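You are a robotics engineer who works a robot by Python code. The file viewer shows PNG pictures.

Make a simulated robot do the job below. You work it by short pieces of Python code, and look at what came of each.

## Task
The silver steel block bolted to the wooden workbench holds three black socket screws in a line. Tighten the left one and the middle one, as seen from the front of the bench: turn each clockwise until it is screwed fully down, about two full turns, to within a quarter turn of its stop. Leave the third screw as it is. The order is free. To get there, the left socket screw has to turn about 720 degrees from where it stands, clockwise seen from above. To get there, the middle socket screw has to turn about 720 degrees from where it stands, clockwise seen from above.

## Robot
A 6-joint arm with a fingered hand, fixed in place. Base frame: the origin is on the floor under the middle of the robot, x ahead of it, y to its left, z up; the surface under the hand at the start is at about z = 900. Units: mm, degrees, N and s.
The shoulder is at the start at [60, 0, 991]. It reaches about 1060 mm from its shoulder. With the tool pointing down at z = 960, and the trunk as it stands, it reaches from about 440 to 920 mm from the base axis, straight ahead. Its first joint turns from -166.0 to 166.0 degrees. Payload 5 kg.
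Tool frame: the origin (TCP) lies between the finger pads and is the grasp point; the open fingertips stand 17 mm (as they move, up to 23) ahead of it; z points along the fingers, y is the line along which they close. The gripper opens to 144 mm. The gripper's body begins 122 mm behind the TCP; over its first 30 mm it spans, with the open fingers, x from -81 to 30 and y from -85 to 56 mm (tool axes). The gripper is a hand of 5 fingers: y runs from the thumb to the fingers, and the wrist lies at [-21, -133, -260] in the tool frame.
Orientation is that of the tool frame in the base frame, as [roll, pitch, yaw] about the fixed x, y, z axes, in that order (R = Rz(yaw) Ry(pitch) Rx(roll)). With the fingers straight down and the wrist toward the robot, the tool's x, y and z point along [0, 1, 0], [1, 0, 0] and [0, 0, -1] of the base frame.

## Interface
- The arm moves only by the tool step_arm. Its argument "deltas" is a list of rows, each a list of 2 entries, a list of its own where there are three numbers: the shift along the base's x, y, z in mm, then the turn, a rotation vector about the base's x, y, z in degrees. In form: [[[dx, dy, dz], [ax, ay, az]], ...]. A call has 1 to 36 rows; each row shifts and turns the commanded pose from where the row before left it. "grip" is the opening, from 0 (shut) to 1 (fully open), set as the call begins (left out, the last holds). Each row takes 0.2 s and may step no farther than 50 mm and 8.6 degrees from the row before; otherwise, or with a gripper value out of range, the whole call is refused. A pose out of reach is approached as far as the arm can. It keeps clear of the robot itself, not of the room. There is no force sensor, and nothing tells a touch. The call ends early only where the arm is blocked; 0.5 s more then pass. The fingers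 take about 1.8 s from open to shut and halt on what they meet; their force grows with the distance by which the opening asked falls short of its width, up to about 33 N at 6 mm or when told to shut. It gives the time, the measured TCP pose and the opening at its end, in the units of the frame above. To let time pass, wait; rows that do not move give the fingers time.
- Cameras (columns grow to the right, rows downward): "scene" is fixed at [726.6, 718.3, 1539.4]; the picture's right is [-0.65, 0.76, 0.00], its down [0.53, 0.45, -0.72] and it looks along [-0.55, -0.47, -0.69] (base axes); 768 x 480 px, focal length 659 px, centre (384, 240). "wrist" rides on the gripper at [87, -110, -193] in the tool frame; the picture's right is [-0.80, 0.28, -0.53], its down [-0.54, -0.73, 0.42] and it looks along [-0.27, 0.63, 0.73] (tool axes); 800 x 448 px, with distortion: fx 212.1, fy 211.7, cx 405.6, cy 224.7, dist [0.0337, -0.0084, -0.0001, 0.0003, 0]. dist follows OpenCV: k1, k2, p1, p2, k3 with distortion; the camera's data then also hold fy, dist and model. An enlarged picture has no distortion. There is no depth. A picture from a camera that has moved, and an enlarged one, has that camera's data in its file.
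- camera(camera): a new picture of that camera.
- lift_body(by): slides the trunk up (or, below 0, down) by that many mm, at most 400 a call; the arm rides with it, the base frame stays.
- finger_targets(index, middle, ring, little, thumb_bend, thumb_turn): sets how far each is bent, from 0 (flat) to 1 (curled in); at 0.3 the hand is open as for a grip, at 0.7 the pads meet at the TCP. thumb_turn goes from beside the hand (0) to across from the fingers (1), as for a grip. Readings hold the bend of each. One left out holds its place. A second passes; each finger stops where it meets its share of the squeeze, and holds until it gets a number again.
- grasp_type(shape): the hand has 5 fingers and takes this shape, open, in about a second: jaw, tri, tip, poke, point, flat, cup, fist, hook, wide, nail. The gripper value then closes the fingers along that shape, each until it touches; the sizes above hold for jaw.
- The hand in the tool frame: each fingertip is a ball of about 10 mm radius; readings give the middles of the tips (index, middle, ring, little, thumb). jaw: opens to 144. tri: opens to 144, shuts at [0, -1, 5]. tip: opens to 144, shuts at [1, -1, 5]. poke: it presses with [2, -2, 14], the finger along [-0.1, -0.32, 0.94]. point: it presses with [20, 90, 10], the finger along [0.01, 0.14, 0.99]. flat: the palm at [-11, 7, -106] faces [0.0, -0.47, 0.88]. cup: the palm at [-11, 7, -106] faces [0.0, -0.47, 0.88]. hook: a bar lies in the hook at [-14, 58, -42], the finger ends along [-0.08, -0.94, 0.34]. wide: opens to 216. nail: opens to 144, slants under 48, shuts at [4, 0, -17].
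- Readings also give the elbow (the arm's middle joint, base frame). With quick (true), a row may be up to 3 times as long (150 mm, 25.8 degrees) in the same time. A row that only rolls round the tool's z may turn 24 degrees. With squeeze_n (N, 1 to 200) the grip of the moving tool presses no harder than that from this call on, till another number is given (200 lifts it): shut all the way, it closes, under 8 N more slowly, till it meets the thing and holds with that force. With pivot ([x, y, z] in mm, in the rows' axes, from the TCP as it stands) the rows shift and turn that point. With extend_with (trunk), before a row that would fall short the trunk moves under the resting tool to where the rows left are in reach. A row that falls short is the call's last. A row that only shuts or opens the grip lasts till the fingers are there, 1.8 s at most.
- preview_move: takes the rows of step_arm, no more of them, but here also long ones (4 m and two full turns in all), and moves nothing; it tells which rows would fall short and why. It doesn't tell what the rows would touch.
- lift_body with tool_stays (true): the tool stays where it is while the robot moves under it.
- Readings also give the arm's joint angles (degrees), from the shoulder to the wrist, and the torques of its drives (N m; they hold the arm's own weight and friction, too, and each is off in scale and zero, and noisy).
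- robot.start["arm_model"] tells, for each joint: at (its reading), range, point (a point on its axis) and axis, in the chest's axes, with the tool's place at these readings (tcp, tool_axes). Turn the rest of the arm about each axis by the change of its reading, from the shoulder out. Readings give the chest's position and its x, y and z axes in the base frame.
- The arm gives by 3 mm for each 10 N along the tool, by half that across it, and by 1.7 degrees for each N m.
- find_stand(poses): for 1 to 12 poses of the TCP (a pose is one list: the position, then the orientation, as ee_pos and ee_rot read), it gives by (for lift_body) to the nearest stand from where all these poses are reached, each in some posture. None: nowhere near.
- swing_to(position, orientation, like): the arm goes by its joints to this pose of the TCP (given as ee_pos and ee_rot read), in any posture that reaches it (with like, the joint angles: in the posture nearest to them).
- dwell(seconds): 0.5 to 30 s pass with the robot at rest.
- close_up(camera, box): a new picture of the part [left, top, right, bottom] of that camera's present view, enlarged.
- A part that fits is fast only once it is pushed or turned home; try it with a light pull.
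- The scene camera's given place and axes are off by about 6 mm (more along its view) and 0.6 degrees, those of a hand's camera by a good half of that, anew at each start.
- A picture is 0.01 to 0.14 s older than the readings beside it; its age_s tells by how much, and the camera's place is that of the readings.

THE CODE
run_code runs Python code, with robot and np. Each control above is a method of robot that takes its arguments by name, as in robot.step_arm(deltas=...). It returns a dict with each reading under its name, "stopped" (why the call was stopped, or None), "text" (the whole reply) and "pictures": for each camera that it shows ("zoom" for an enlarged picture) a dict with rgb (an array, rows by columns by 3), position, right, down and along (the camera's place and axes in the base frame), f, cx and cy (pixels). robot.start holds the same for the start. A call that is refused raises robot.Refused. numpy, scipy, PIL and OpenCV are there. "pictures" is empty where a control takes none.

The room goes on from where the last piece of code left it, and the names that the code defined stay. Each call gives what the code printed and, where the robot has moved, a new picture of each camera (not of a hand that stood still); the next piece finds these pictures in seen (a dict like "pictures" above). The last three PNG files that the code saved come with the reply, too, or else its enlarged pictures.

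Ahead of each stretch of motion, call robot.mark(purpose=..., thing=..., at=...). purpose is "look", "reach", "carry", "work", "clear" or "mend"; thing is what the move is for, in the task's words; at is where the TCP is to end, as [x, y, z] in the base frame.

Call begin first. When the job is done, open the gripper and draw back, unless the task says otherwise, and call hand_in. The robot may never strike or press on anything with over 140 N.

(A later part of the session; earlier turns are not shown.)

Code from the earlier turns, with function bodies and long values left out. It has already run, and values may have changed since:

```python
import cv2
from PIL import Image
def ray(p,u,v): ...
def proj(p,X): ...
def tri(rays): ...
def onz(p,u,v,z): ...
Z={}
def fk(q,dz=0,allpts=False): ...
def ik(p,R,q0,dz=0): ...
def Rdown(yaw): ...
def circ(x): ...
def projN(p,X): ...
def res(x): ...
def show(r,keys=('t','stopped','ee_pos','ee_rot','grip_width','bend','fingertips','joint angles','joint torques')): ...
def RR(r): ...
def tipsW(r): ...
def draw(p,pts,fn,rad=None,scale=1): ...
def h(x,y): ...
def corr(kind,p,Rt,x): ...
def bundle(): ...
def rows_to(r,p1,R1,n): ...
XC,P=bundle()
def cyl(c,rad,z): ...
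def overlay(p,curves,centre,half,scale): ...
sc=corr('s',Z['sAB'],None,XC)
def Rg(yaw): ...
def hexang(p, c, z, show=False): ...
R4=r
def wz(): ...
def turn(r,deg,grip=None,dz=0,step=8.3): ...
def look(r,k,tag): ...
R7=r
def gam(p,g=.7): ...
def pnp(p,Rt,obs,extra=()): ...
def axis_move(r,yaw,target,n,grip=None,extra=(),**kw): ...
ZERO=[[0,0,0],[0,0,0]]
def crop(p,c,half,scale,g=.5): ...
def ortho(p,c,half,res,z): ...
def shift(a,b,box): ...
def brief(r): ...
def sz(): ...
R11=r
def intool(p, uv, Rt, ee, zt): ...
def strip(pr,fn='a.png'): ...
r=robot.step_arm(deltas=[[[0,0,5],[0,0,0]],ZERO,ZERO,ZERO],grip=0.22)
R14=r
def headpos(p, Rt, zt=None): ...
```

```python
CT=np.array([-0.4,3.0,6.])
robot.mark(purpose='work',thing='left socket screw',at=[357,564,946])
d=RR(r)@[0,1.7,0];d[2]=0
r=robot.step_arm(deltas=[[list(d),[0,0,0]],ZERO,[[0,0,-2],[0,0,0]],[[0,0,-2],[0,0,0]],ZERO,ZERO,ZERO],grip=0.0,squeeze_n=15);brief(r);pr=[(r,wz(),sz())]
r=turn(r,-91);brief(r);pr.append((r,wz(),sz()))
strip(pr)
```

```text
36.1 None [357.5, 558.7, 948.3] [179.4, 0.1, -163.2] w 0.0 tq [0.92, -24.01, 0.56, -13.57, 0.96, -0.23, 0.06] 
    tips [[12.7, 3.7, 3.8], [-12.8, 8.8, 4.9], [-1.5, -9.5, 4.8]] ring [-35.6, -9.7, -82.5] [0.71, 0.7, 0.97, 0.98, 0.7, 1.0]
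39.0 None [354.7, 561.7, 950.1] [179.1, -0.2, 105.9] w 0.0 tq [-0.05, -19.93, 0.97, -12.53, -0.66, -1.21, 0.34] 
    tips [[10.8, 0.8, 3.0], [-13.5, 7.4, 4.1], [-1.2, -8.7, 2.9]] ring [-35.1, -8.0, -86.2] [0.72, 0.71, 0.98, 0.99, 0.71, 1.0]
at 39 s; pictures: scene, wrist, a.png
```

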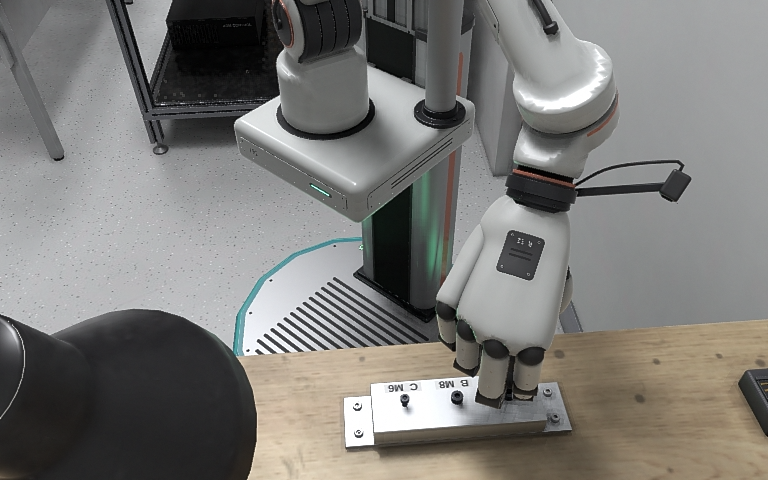

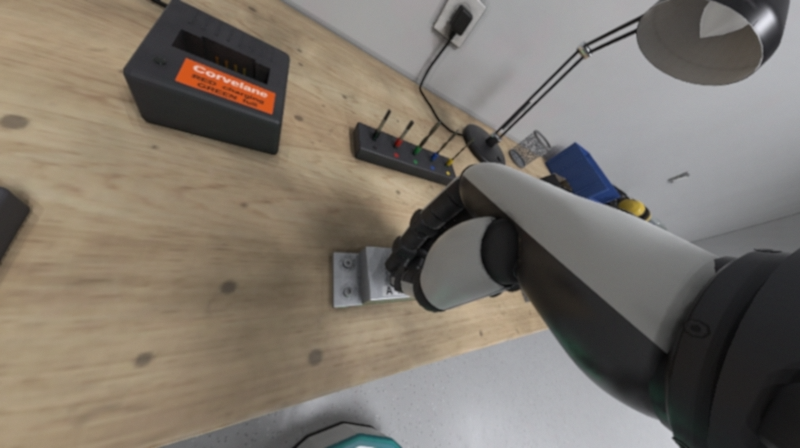

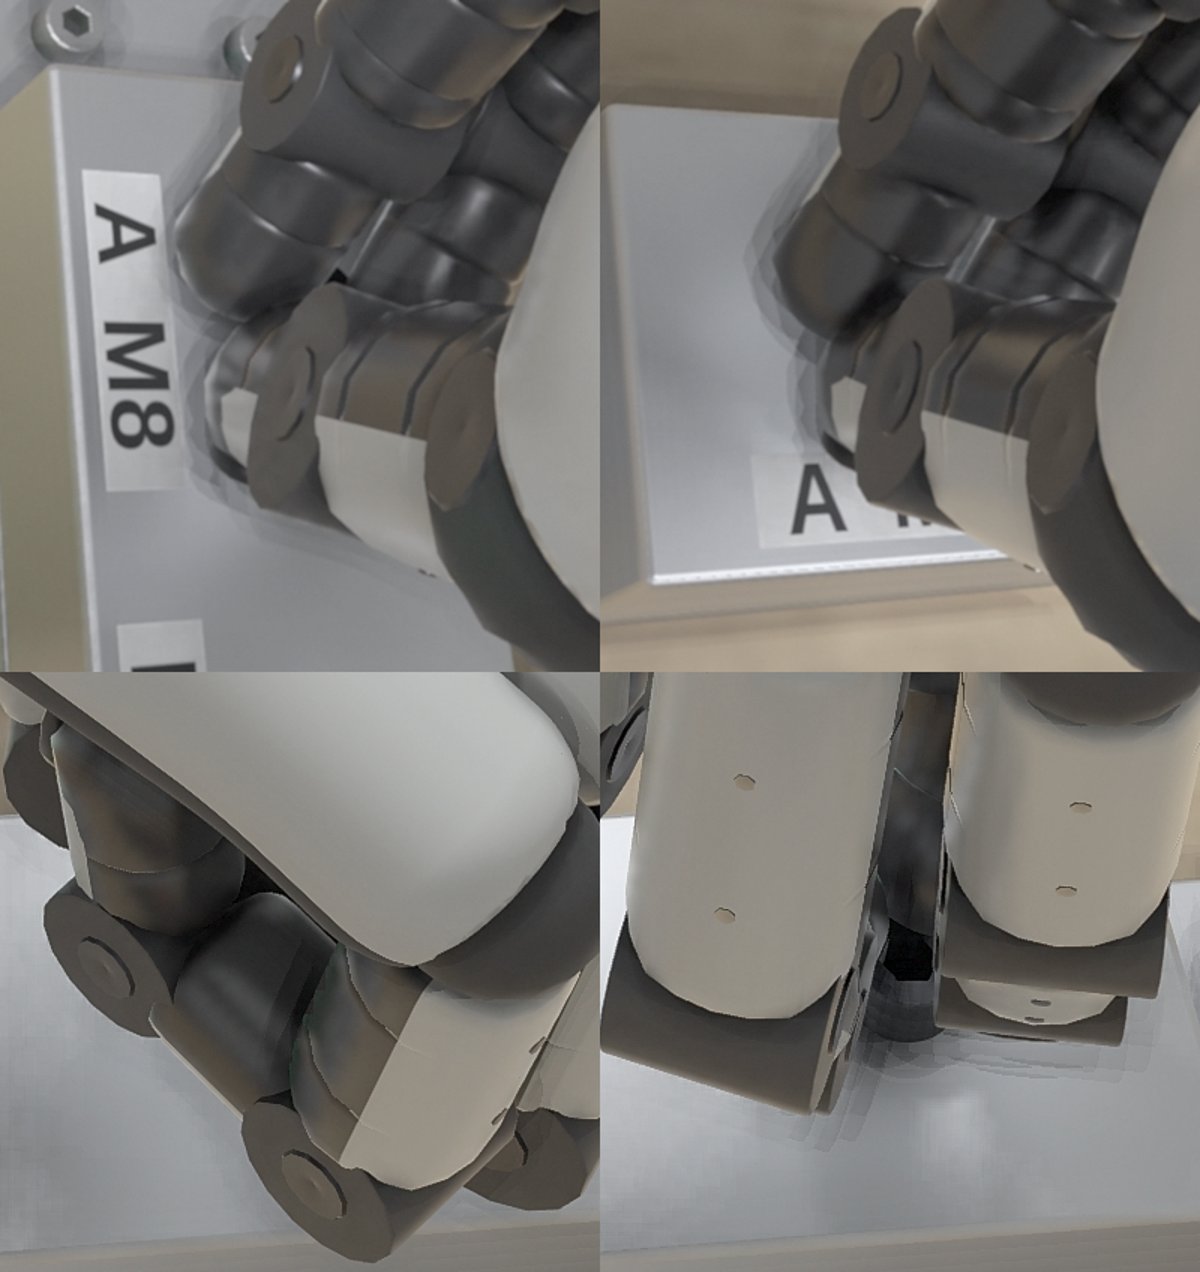

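```python
def savg(n=4):
    ps=[sz() for i in range(n)];p=dict(ps[0]);p['rgb']=np.mean([q['rgb'].astype(float) for q in ps],0).round().astype(np.uint8);return p
def topview(p,c,z,g=.45):
    gg=np.linspace(-8,8,481);X,Y=np.meshgrid(gg,-gg)
    U=projN(p,np.c_[c[0]+X.ravel(),c[1]+Y.ravel(),np.full(X.size,z)]).astype(np.float32)
    im=cv2.remap(p['rgb'],U[:,0].reshape(X.shape),U[:,1].reshape(X.shape),cv2.INTER_CUBIC)
    im=(255*(im/255.)**g).astype(np.uint8);cv2.drawMarker(im,(240,240),(255,0,0),cv2.MARKER_CROSS,9,1);return im
s=savg();R15=r
Image.fromarray(np.hstack([topview(corr('s',q,None,XC),P['A']+[-.1,.17,0],P['A'][2]) for q in (Z['sAB'],Z['s11'],s)])).save('a.png')
Image.fromarray(np.hstack([crop(p,(505,200),55,5) for p in (Z['sAB'],Z['s11'],s)])).save('b.png')
```

```text
at 39 s; pictures: a.png, b.png
```

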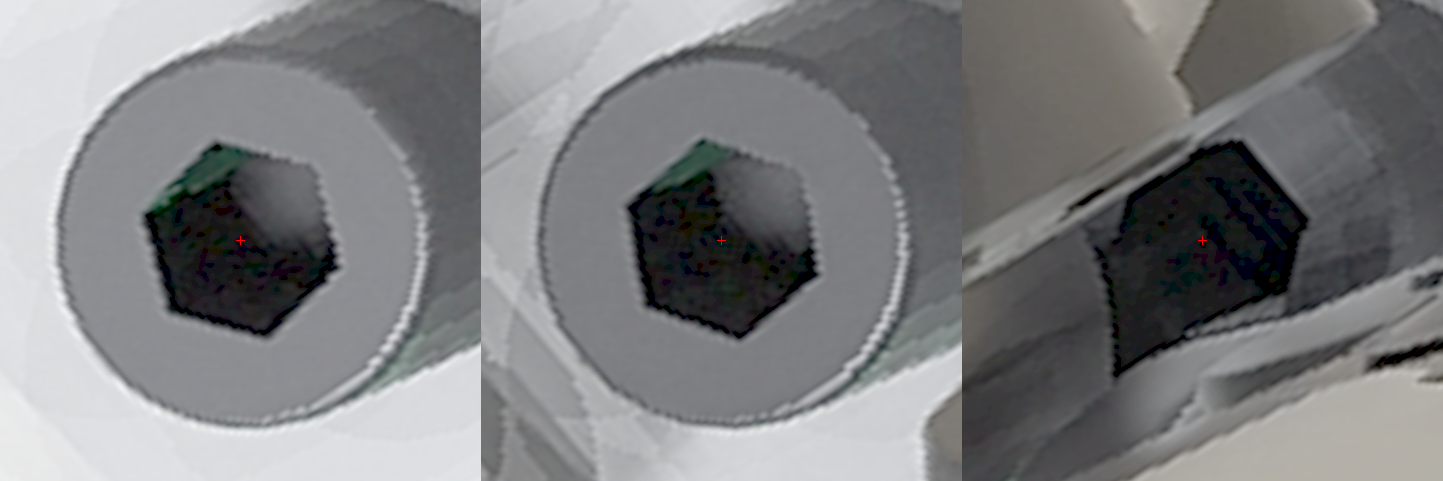

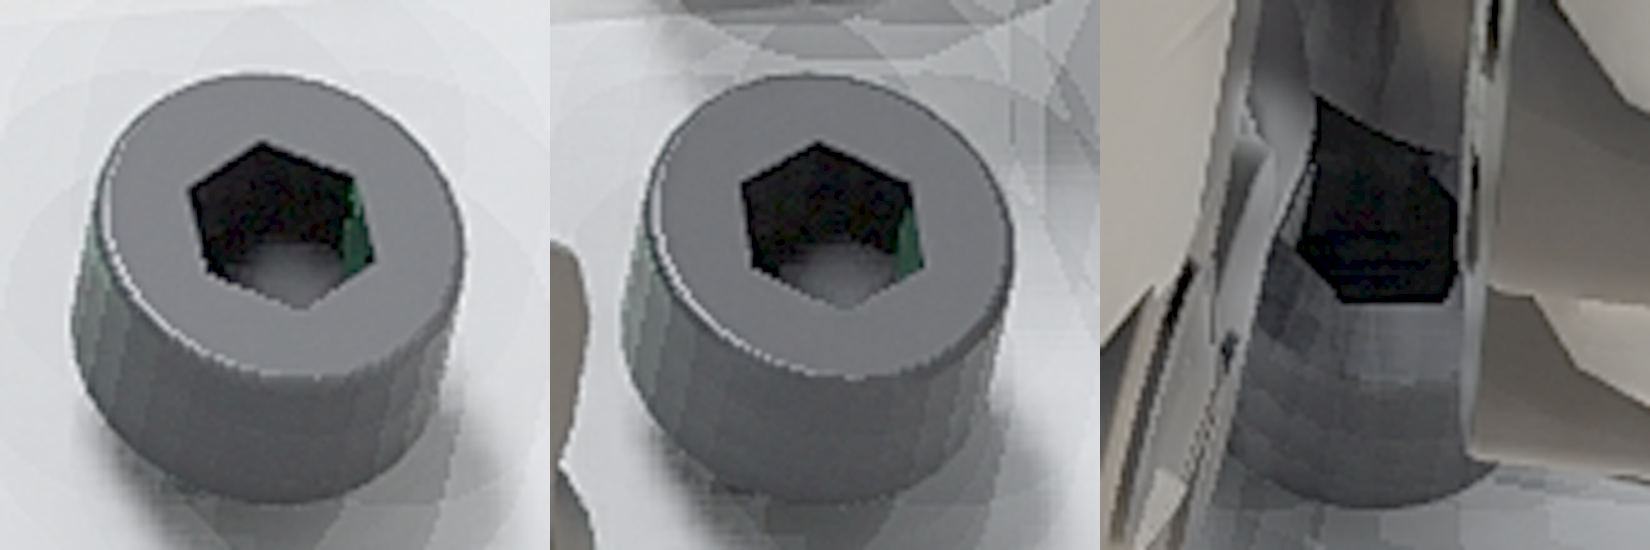

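```python
r=turn(r,-90,dz=-2);brief(r);pr.append((r,wz(),savg()));R16=r
print(r['joint angles'])
strip(pr[-1:])
Image.fromarray(np.hstack([topview(corr('s',pr[-1][2],None,XC),P['A']+[-.1,.17,0],P['A'][2]-.6),crop(pr[-1][2],(505,200),60,4)[np.r_[0:480,479]]])).save('b.png')
```

```text
41.5 None [356.2, 566.9, 949.9] [179.4, -0.4, 15.9] w 0.0 tq [1.0, -26.09, 0.25, -9.56, -0.15, -0.25, -0.09] 
    tips [[10.8, 0.8, 3.0], [-13.5, 7.4, 4.1], [-1.2, -8.7, 2.9]] ring [-34.8, -8.8, -84.1] [0.72, 0.71, 0.98, 0.99, 0.71, 1.0]
[-71.0, 56.7, 0.0, 42.9, -79.2, 144.1, 86.0]
at 41 s; pictures: scene, wrist, a.png, b.png
```

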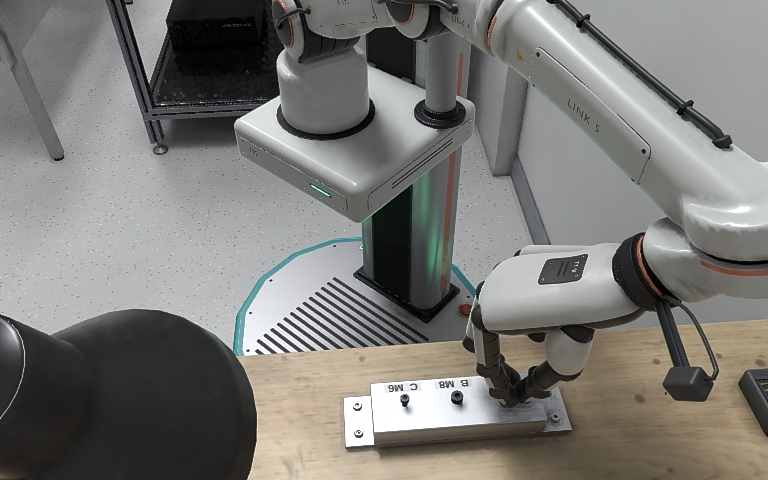

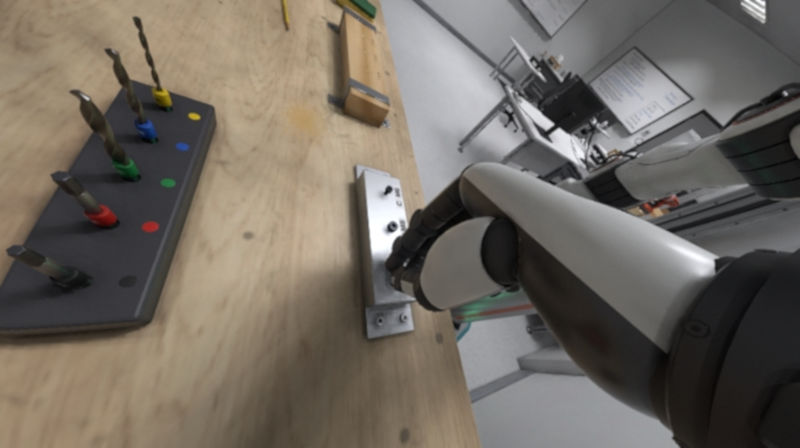

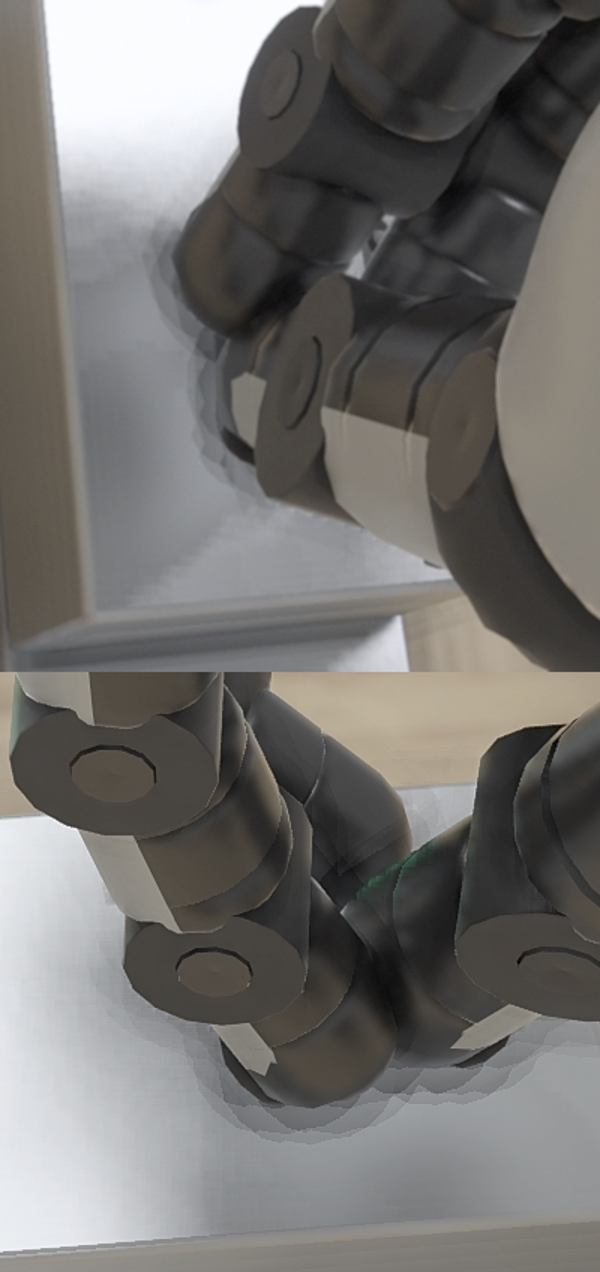

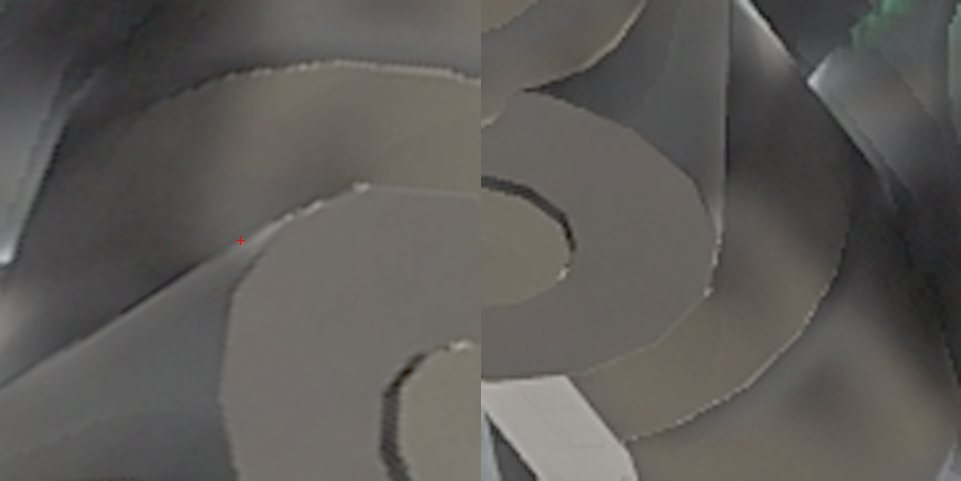

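```python
r=robot.step_arm(deltas=[[[0,0,7],[0,0,0]],ZERO,ZERO],grip=0.22);brief(r);R17=r
w=wz();s=savg();Z['w17']=w;Z['s17']=s
def height(s,k):
    # drop of the head, from the shift of its outline against the start picture
    u=proj(sc,P[k]-[0,0,4]);x0,y0=int(u[0]-48),int(u[1]-50)
    def mask(im):
        G=im[y0:y0+104,x0:x0+96].astype(np.float32).mean(2);return G
    A=mask(Z['sAB']['rgb']);B=mask(s['rgb'])
    dv=proj(sc,P[k]-[0,0,1])-proj(sc,P[k])
    # edge positions along the axis' direction, at the top and bottom of the outline
    from scipy.ndimage import map_coordinates as mc
    n=dv/np.linalg.norm(dv);t=np.array([-n[1],n[0]]);out=[]
    for sg in(-1,1):
        e=[]
        for G in(A,B):
            v=[]
            for off in np.linspace(-18,18,13):
                ss=np.arange(33,56,.1)*sg if sg>0 else np.arange(30,52,.1)*sg
                pt=(u-[x0,y0])[None]+np.outer(ss,n)+off*t
                pr_=mc(cv2.GaussianBlur(G,(0,0),.7),[pt[:,1],pt[:,0]],order=3,mode='nearest');g=np.gradient(pr_)
                v.append(ss[g.argmax()])
            e.append(np.array(v))
        out.append(np.median(e[1]-e[0])/np.linalg.norm(dv))
    return np.round(out,2)
def measure(s,k,zguess):
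    hh=height(s,k);b,im=hexang(corr('s',s,None,XC),P[k],P[k][2]-zguess)
    print(k,'drop mm (top, bottom edge)',hh,'=> deg',(hh/1.25*360).round(),'hex',b,'turned mod 60:',(46-b[1])%60)
    return im
im=measure(s,'A',.6);measure(Z['s11'],'A',0)
b1,i1=hexang(corr('w',w,RR(r),XC),P['A'],P['A'][2]-.6);print(b1)
uv=headpos(w,RR(r));print(np.round(uv,1),[intool(w,uv,RR(r),None,z).round(1) for z in (7,9,11)])
strip([(r,w,s)]);Image.fromarray(np.hstack([im,i1])).save('b.png')
```

```text
42.5 None [356.1, 565.4, 948.9] [179.3, 0.2, 15.8] w 33.0 tq [1.51, -34.53, 0.87, -14.27, -1.27, -0.18, 0.01] 
    tips [[12.2, 26.3, 5.1], [-11.5, 26.2, 4.4], [-0.3, -27.7, 4.3]] ring [-35.5, -10.1, -78.8] [0.61, 0.61, 0.95, 0.97, 0.61, 1.0]
A drop mm (top, bottom edge) [0.62 0.65] => deg [179. 187.] hex (np.float32(38.93001), np.float64(45.0), array([-0.1,  0.2])) turned mod 60: 1.0
A drop mm (top, bottom edge) [0. 0.] => deg [0. 0.] hex (np.float32(44.939964), np.float64(41.0), array([-0.1,  0.2])) turned mod 60: 5.0
(np.float32(77.61461), np.float64(44.0), array([ 0.5, -0.9]))
[356.3 201. ] [array([1.5, 2.8, 7. ]), array([0.6, 3.9, 9. ]), array([-0.2,  5. , 11. ])]
at 42 s; pictures: scene, wrist, a.png, b.png
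```

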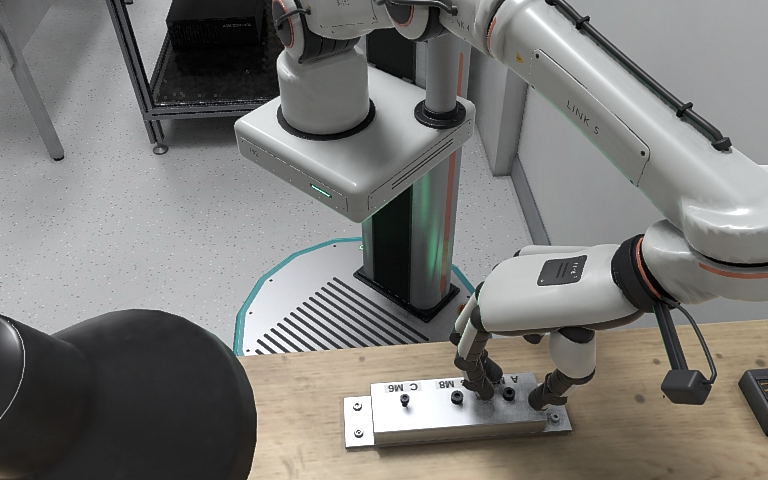

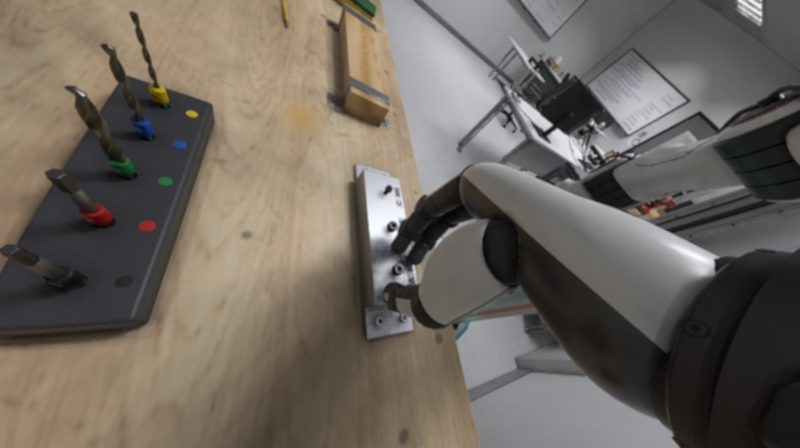

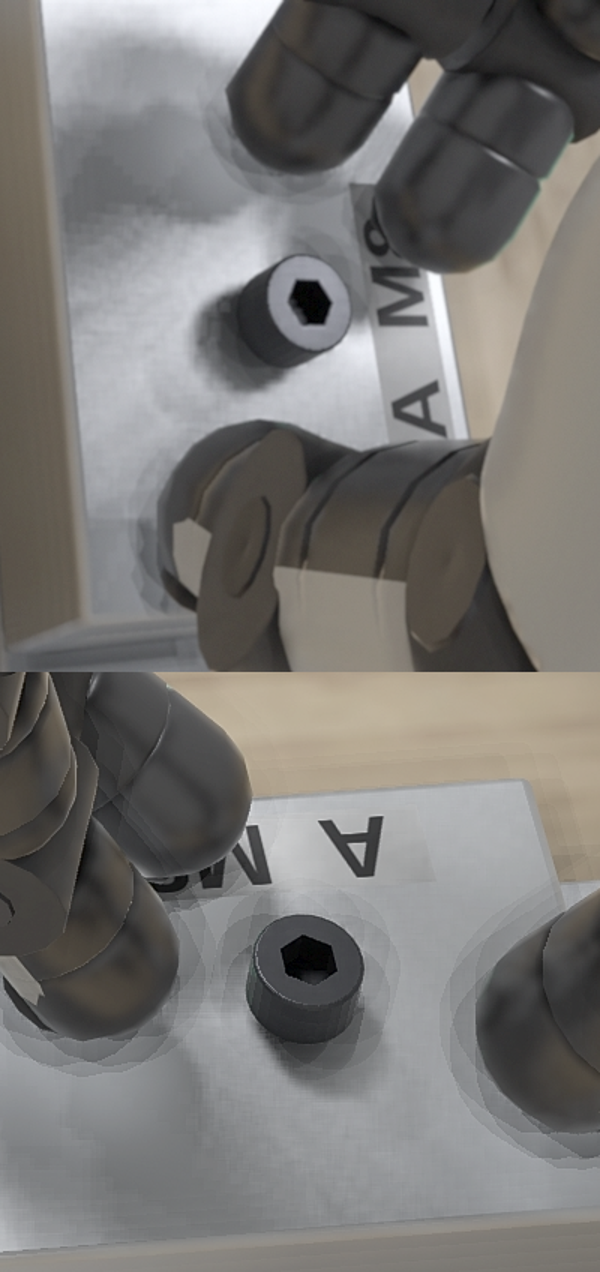

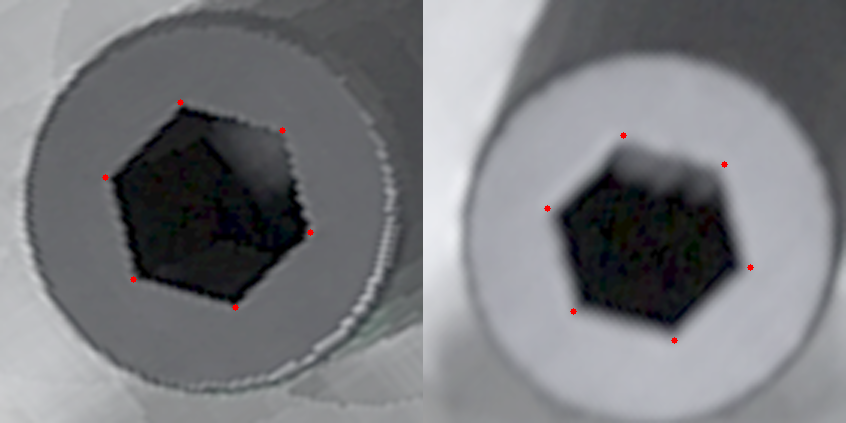

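```python
def back(r,deg,d=(0,0,0),hop=2.0,grip=None):
    n=int(np.ceil(abs(deg)/8.5));rows=[]
    for i in range(n):
        s=np.array(d,float)/n
        if i==0:s[2]+=hop
        if i==n-1:s[2]-=hop
        rows.append([list(s),[0,0,deg/n]])
    kw={} if grip is None else {'grip':grip}
    return robot.step_arm(deltas=rows,pivot=[float(v) for v in RR(r)@CT],**kw)
def check(r):
    w=wz();uv=headpos(w,RR(r));print('head in tool',np.round(uv,1),[intool(w,uv,RR(r),None,z).round(1) for z in (7,9,11)]);return w
robot.mark(purpose='reach',thing='left socket screw',at=[361,559,949])
r=back(r,232,d=(0.3,-0.4,-1.0));brief(r);w=check(r);strip([(r,w,sz())]);R18=r
```

```text
48.7 None [358.8, 562.4, 949.4] [178.9, 0.4, -111.9] w 33.4 tq [0.82, -32.16, 1.07, -15.92, 1.23, 1.63, 0.18] 
    tips [[12.1, 24.8, 4.4], [-11.5, 26.2, 4.4], [-0.3, -27.7, 4.3]] ring [-34.7, -9.7, -78.1] [0.62, 0.61, 0.95, 0.96, 0.61, 1.0]
head in tool [353.1 206.6] [array([1.7, 1.3, 7. ]), array([0.8, 2.4, 9. ]), array([ 0. ,  3.5, 11. ])]
at 49 s; pictures: scene, wrist, a.png
```

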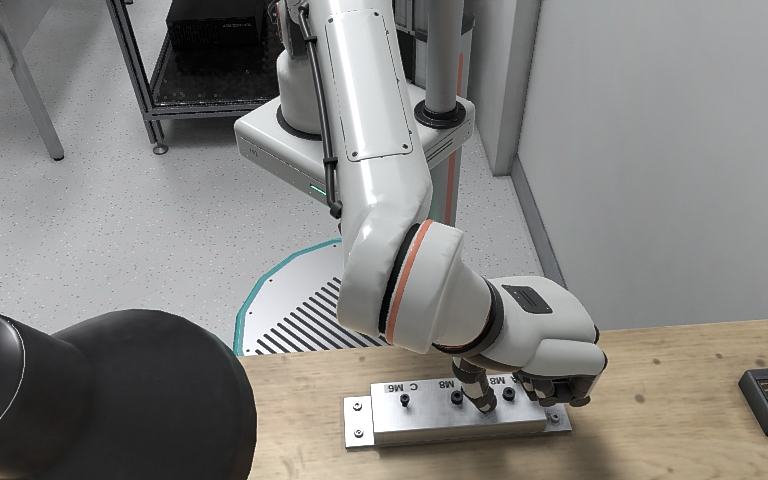

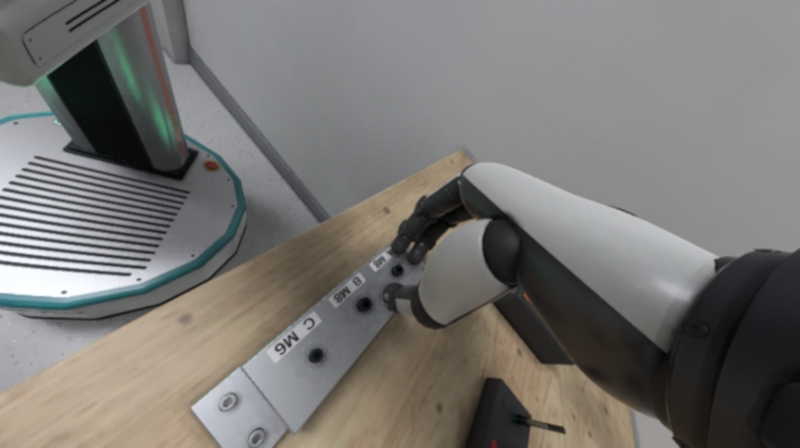

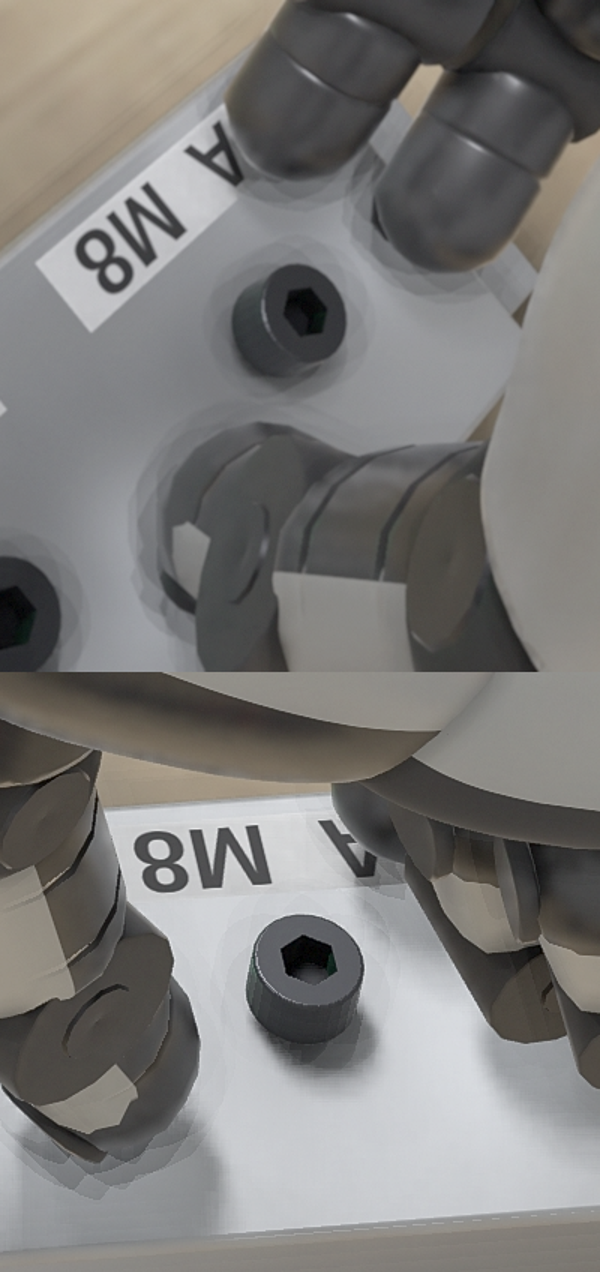

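```python
def stroke(r,deg,shiftT=(0,0),down=4.5,more=2.0,sq=15):
    d=RR(r)@[shiftT[0],shiftT[1],0];d[2]=0
    n=int(np.ceil(abs(deg)/8.5));assert n<=29
    rows=[[list(d),[0,0,0]],ZERO,[[0,0,-down/2],[0,0,0]],[[0,0,-down/2],[0,0,0]],ZERO,ZERO,ZERO]+[[[0,0,-more/n],[0,0,deg/n]]]*n
    return robot.step_arm(deltas=rows,pivot=[float(v) for v in RR(r)@CT],grip=0.0,squeeze_n=sq)
def release(up=7.0): return robot.step_arm(deltas=[[[0,0,up],[0,0,0]],ZERO,ZERO],grip=0.22)
CT=np.array([0.3,2.6,6.])
robot.mark(purpose='work',thing='left socket screw',at=[356,565,946])
r=stroke(r,-232);brief(r);pr=[(r,wz(),sz())]
r=release();brief(r);w=check(r);s=savg();pr.append((r,w,s));im=measure(s,'A',1.3);strip(pr)
```

```text
58.0 None [355.2, 565.0, 948.4] [179.3, -0.6, 16.0] w 0.2 tq [1.55, -26.58, 0.85, -8.86, -0.13, 0.42, -0.29] 
    tips [[12.5, 4.4, 4.5], [-13.5, 3.9, 3.2], [-1.2, -9.9, 3.3]] ring [-35.3, -8.0, -84.7] [0.71, 0.71, 0.98, 0.99, 0.71, 1.0]
59.0 None [354.1, 564.3, 951.3] [179.1, -0.1, 16.0] w 30.7 tq [1.8, -34.84, 0.84, -15.0, -1.26, -0.27, 0.11] 
    tips [[13.3, 26.5, 5.3], [-11.6, 25.5, 5.7], [-0.3, -26.3, 3.6]] ring [-35.1, -9.9, -79.1] [0.61, 0.61, 0.95, 0.96, 0.61, 1.0]
head in tool [342.  207.1] [array([3.5, 0. , 7. ]), array([2.7, 1.1, 9. ]), array([ 1.9,  2.2, 11. ])]
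A drop mm (top, bottom edge) [0.9  0.84] => deg [259. 242.] hex (np.float32(38.279247), np.float64(25.0), array([-0.3,  0.1])) turned mod 60: 21.0
at 59 s; pictures: scene, wrist, a.png
```

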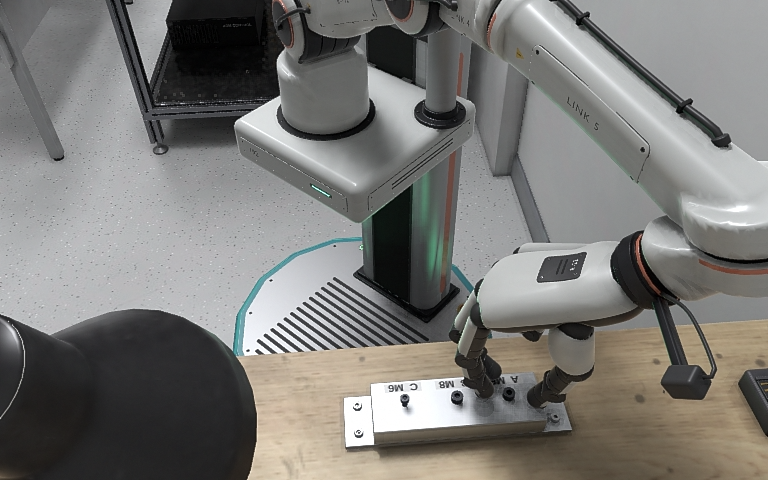

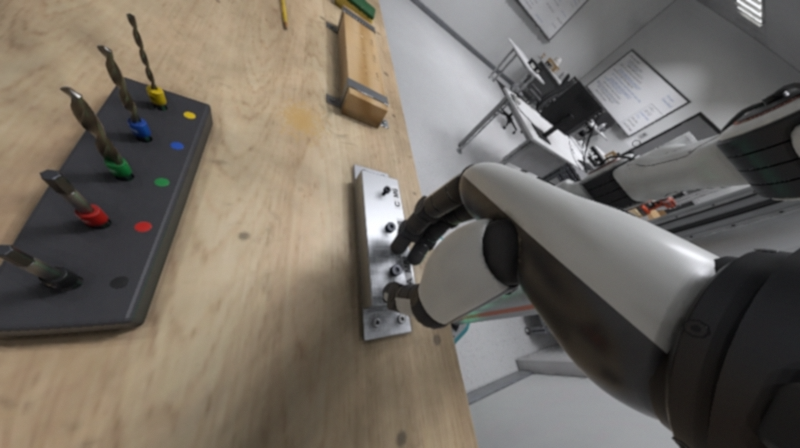

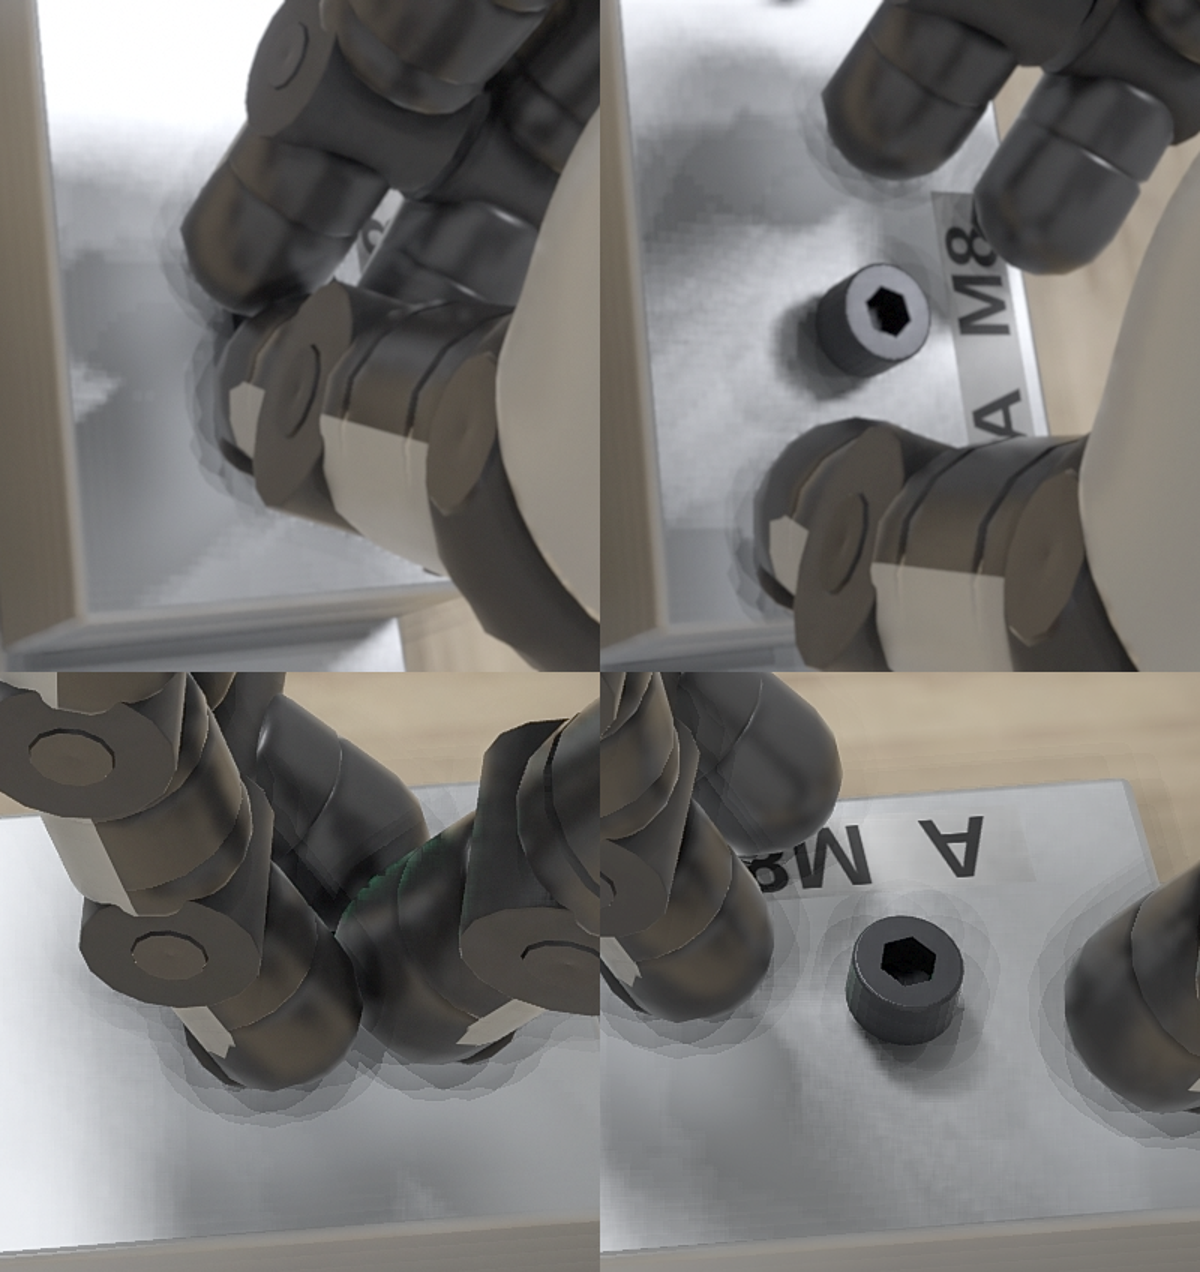

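```python
robot.mark(purpose='mend',thing='left socket screw',at=[358,561,965])
piv=[float(v) for v in RR(r)@CT]
r=robot.step_arm(deltas=[[[0,0,9],[0,0,8.5]]]*3,pivot=piv);brief(r)
r=robot.grasp_type(shape='tip');brief(r);print(r['fingertips'])
n=26
r=robot.step_arm(deltas=[[[0,0,0],[0,0,221/n]]]*(n-6)+[[[0,0,-2],[0,0,221/n]]]*6,pivot=[float(v) for v in RR(r)@CT],grip=0.0,squeeze_n=20);brief(r);print(r['fingertips'])
R20=r;w=wz();s=sz();strip([(r,w,s)])
draw(gam(corr('w',w,RR(r),XC)),list(tipsW(r)[[0,4]]),'b.png',10,scale=1.5)
```

```text
60.1 None [354.2, 563.3, 974.3] [179.2, 0.0, 41.5] w 31.6 tq [1.22, -31.55, 0.79, -15.54, -1.71, -0.3, 0.09] 
    tips [[13.3, 26.5, 5.3], [-11.6, 25.5, 5.7], [-0.3, -26.3, 3.6]] ring [-35.1, -9.9, -79.1] [0.61, 0.61, 0.95, 0.96, 0.61, 1.0]
61.0 None [354.3, 563.3, 974.4] [179.2, -0.2, 41.3] w 131.3 tq [0.94, -32.02, 1.58, -15.24, -1.68, -0.48, 0.12] 
    tips [[0.4, 79.9, 3.6], [-12.4, -7.2, -62.5], [-0.1, -82.5, 2.4]] ring [-35.1, -9.9, -79.1] [0.31, 0.91, 0.95, 0.96, 0.33, 0.98]
[[0.4, 79.9, 3.6], [-12.4, -7.2, -62.5], [-35.1, -9.9, -79.1], [-51.8, -11.1, -87.9], [-0.1, -82.5, 2.4]]
67.0 None [359.3, 561.8, 964.2] [179.3, 0.1, -97.7] w 0.0 tq [1.13, -34.68, 0.91, -16.98, 1.05, 1.79, 0.17] 
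    tips [[2.4, 4.8, 6.2], [-12.1, -4.6, -80.8], [-0.5, -9.8, 4.4]] ring [-34.8, -8.6, -90.1] [0.7, 0.99, 1.0, 1.0, 0.71, 1.0]
[[2.4, 4.8, 6.2], [-12.1, -4.6, -80.8], [-34.8, -8.6, -90.1], [-52.0, -9.4, -98.4], [-0.5, -9.8, 4.4]]
at 67 s; pictures: scene, wrist, a.png, b.png
```

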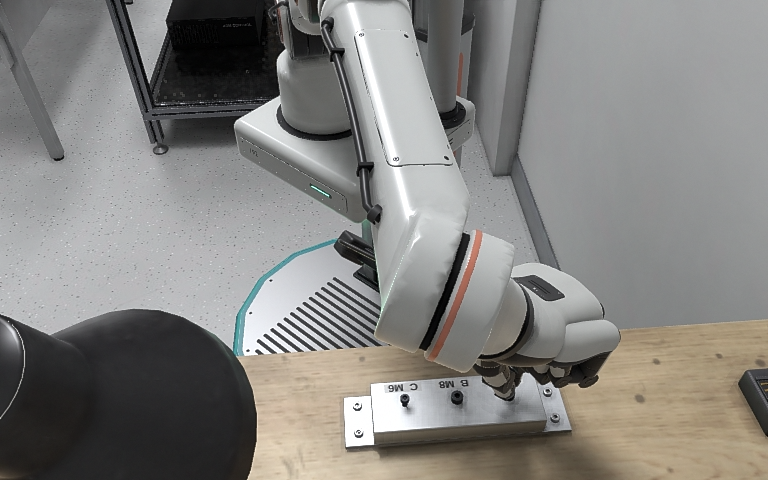

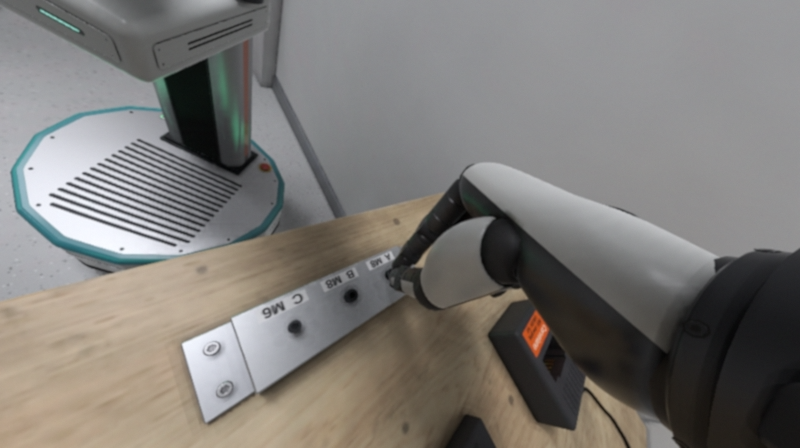

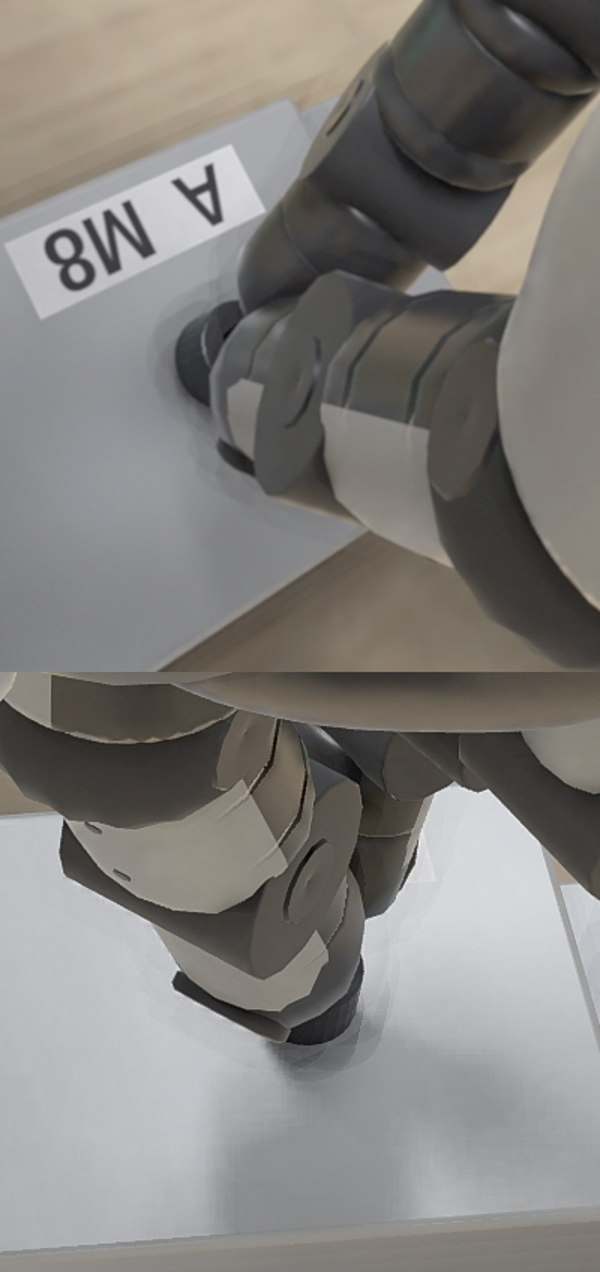

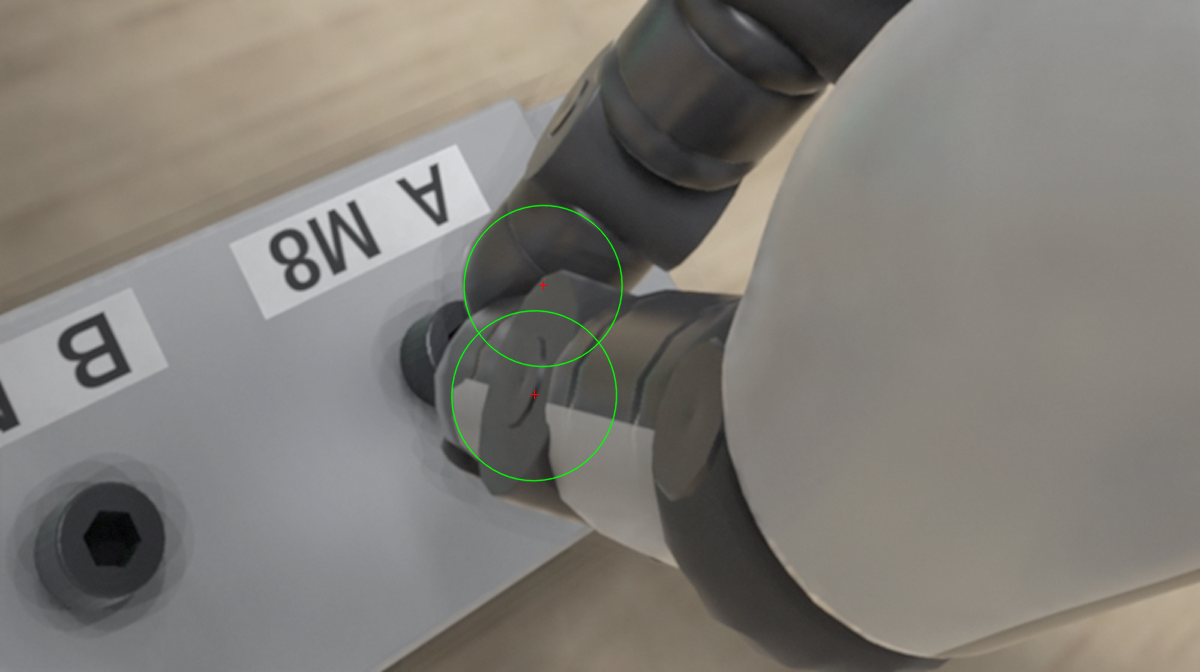

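```python
bt=intool(w,(112/1.5,538/1.5),RR(r),None,23.5);print('B in tool',bt.round(1),'A in tool',(bt+RR(r).T@(P['A']-P['B'])).round(1))
at=(bt+RR(r).T@(P['A']-P['B']))[:2]*0.6+0.4*np.array([0.1,2.3])
CT=np.array([1.2,-2.2,6.])
d=RR(r)@np.r_[at-CT[:2],0];d[2]=0;print(d)
robot.mark(purpose='work',thing='left socket screw',at=[355,562,948])
rows=[[[d[0],d[1],-5],[0,0,0]]]+[[[0,0,-4],[0,0,0]]]*5+[ZERO]
r=robot.step_arm(deltas=rows);brief(r);R21=r;pr=[(R20,w,s),(r,wz(),sz())];strip(pr)
```

```text
B in tool [ 33.4 -41.1  23.5] A in tool [ 0.3  2.5 24.1]
[-4.45539661  1.58694471  0.        ]
68.8 None [354.9, 564.0, 951.8] [179.5, 0.2, -97.9] w 0.0 tq [0.65, -18.12, 1.07, -6.12, -0.4, -1.5, -0.52] 
    tips [[2.4, 4.8, 6.2], [-12.2, -3.4, -84.1], [-0.9, -8.8, 3.3]] ring [-35.5, -6.1, -93.6] [0.7, 1.0, 1.0, 1.0, 0.71, 1.0]
at 69 s; pictures: scene, wrist, a.png
```

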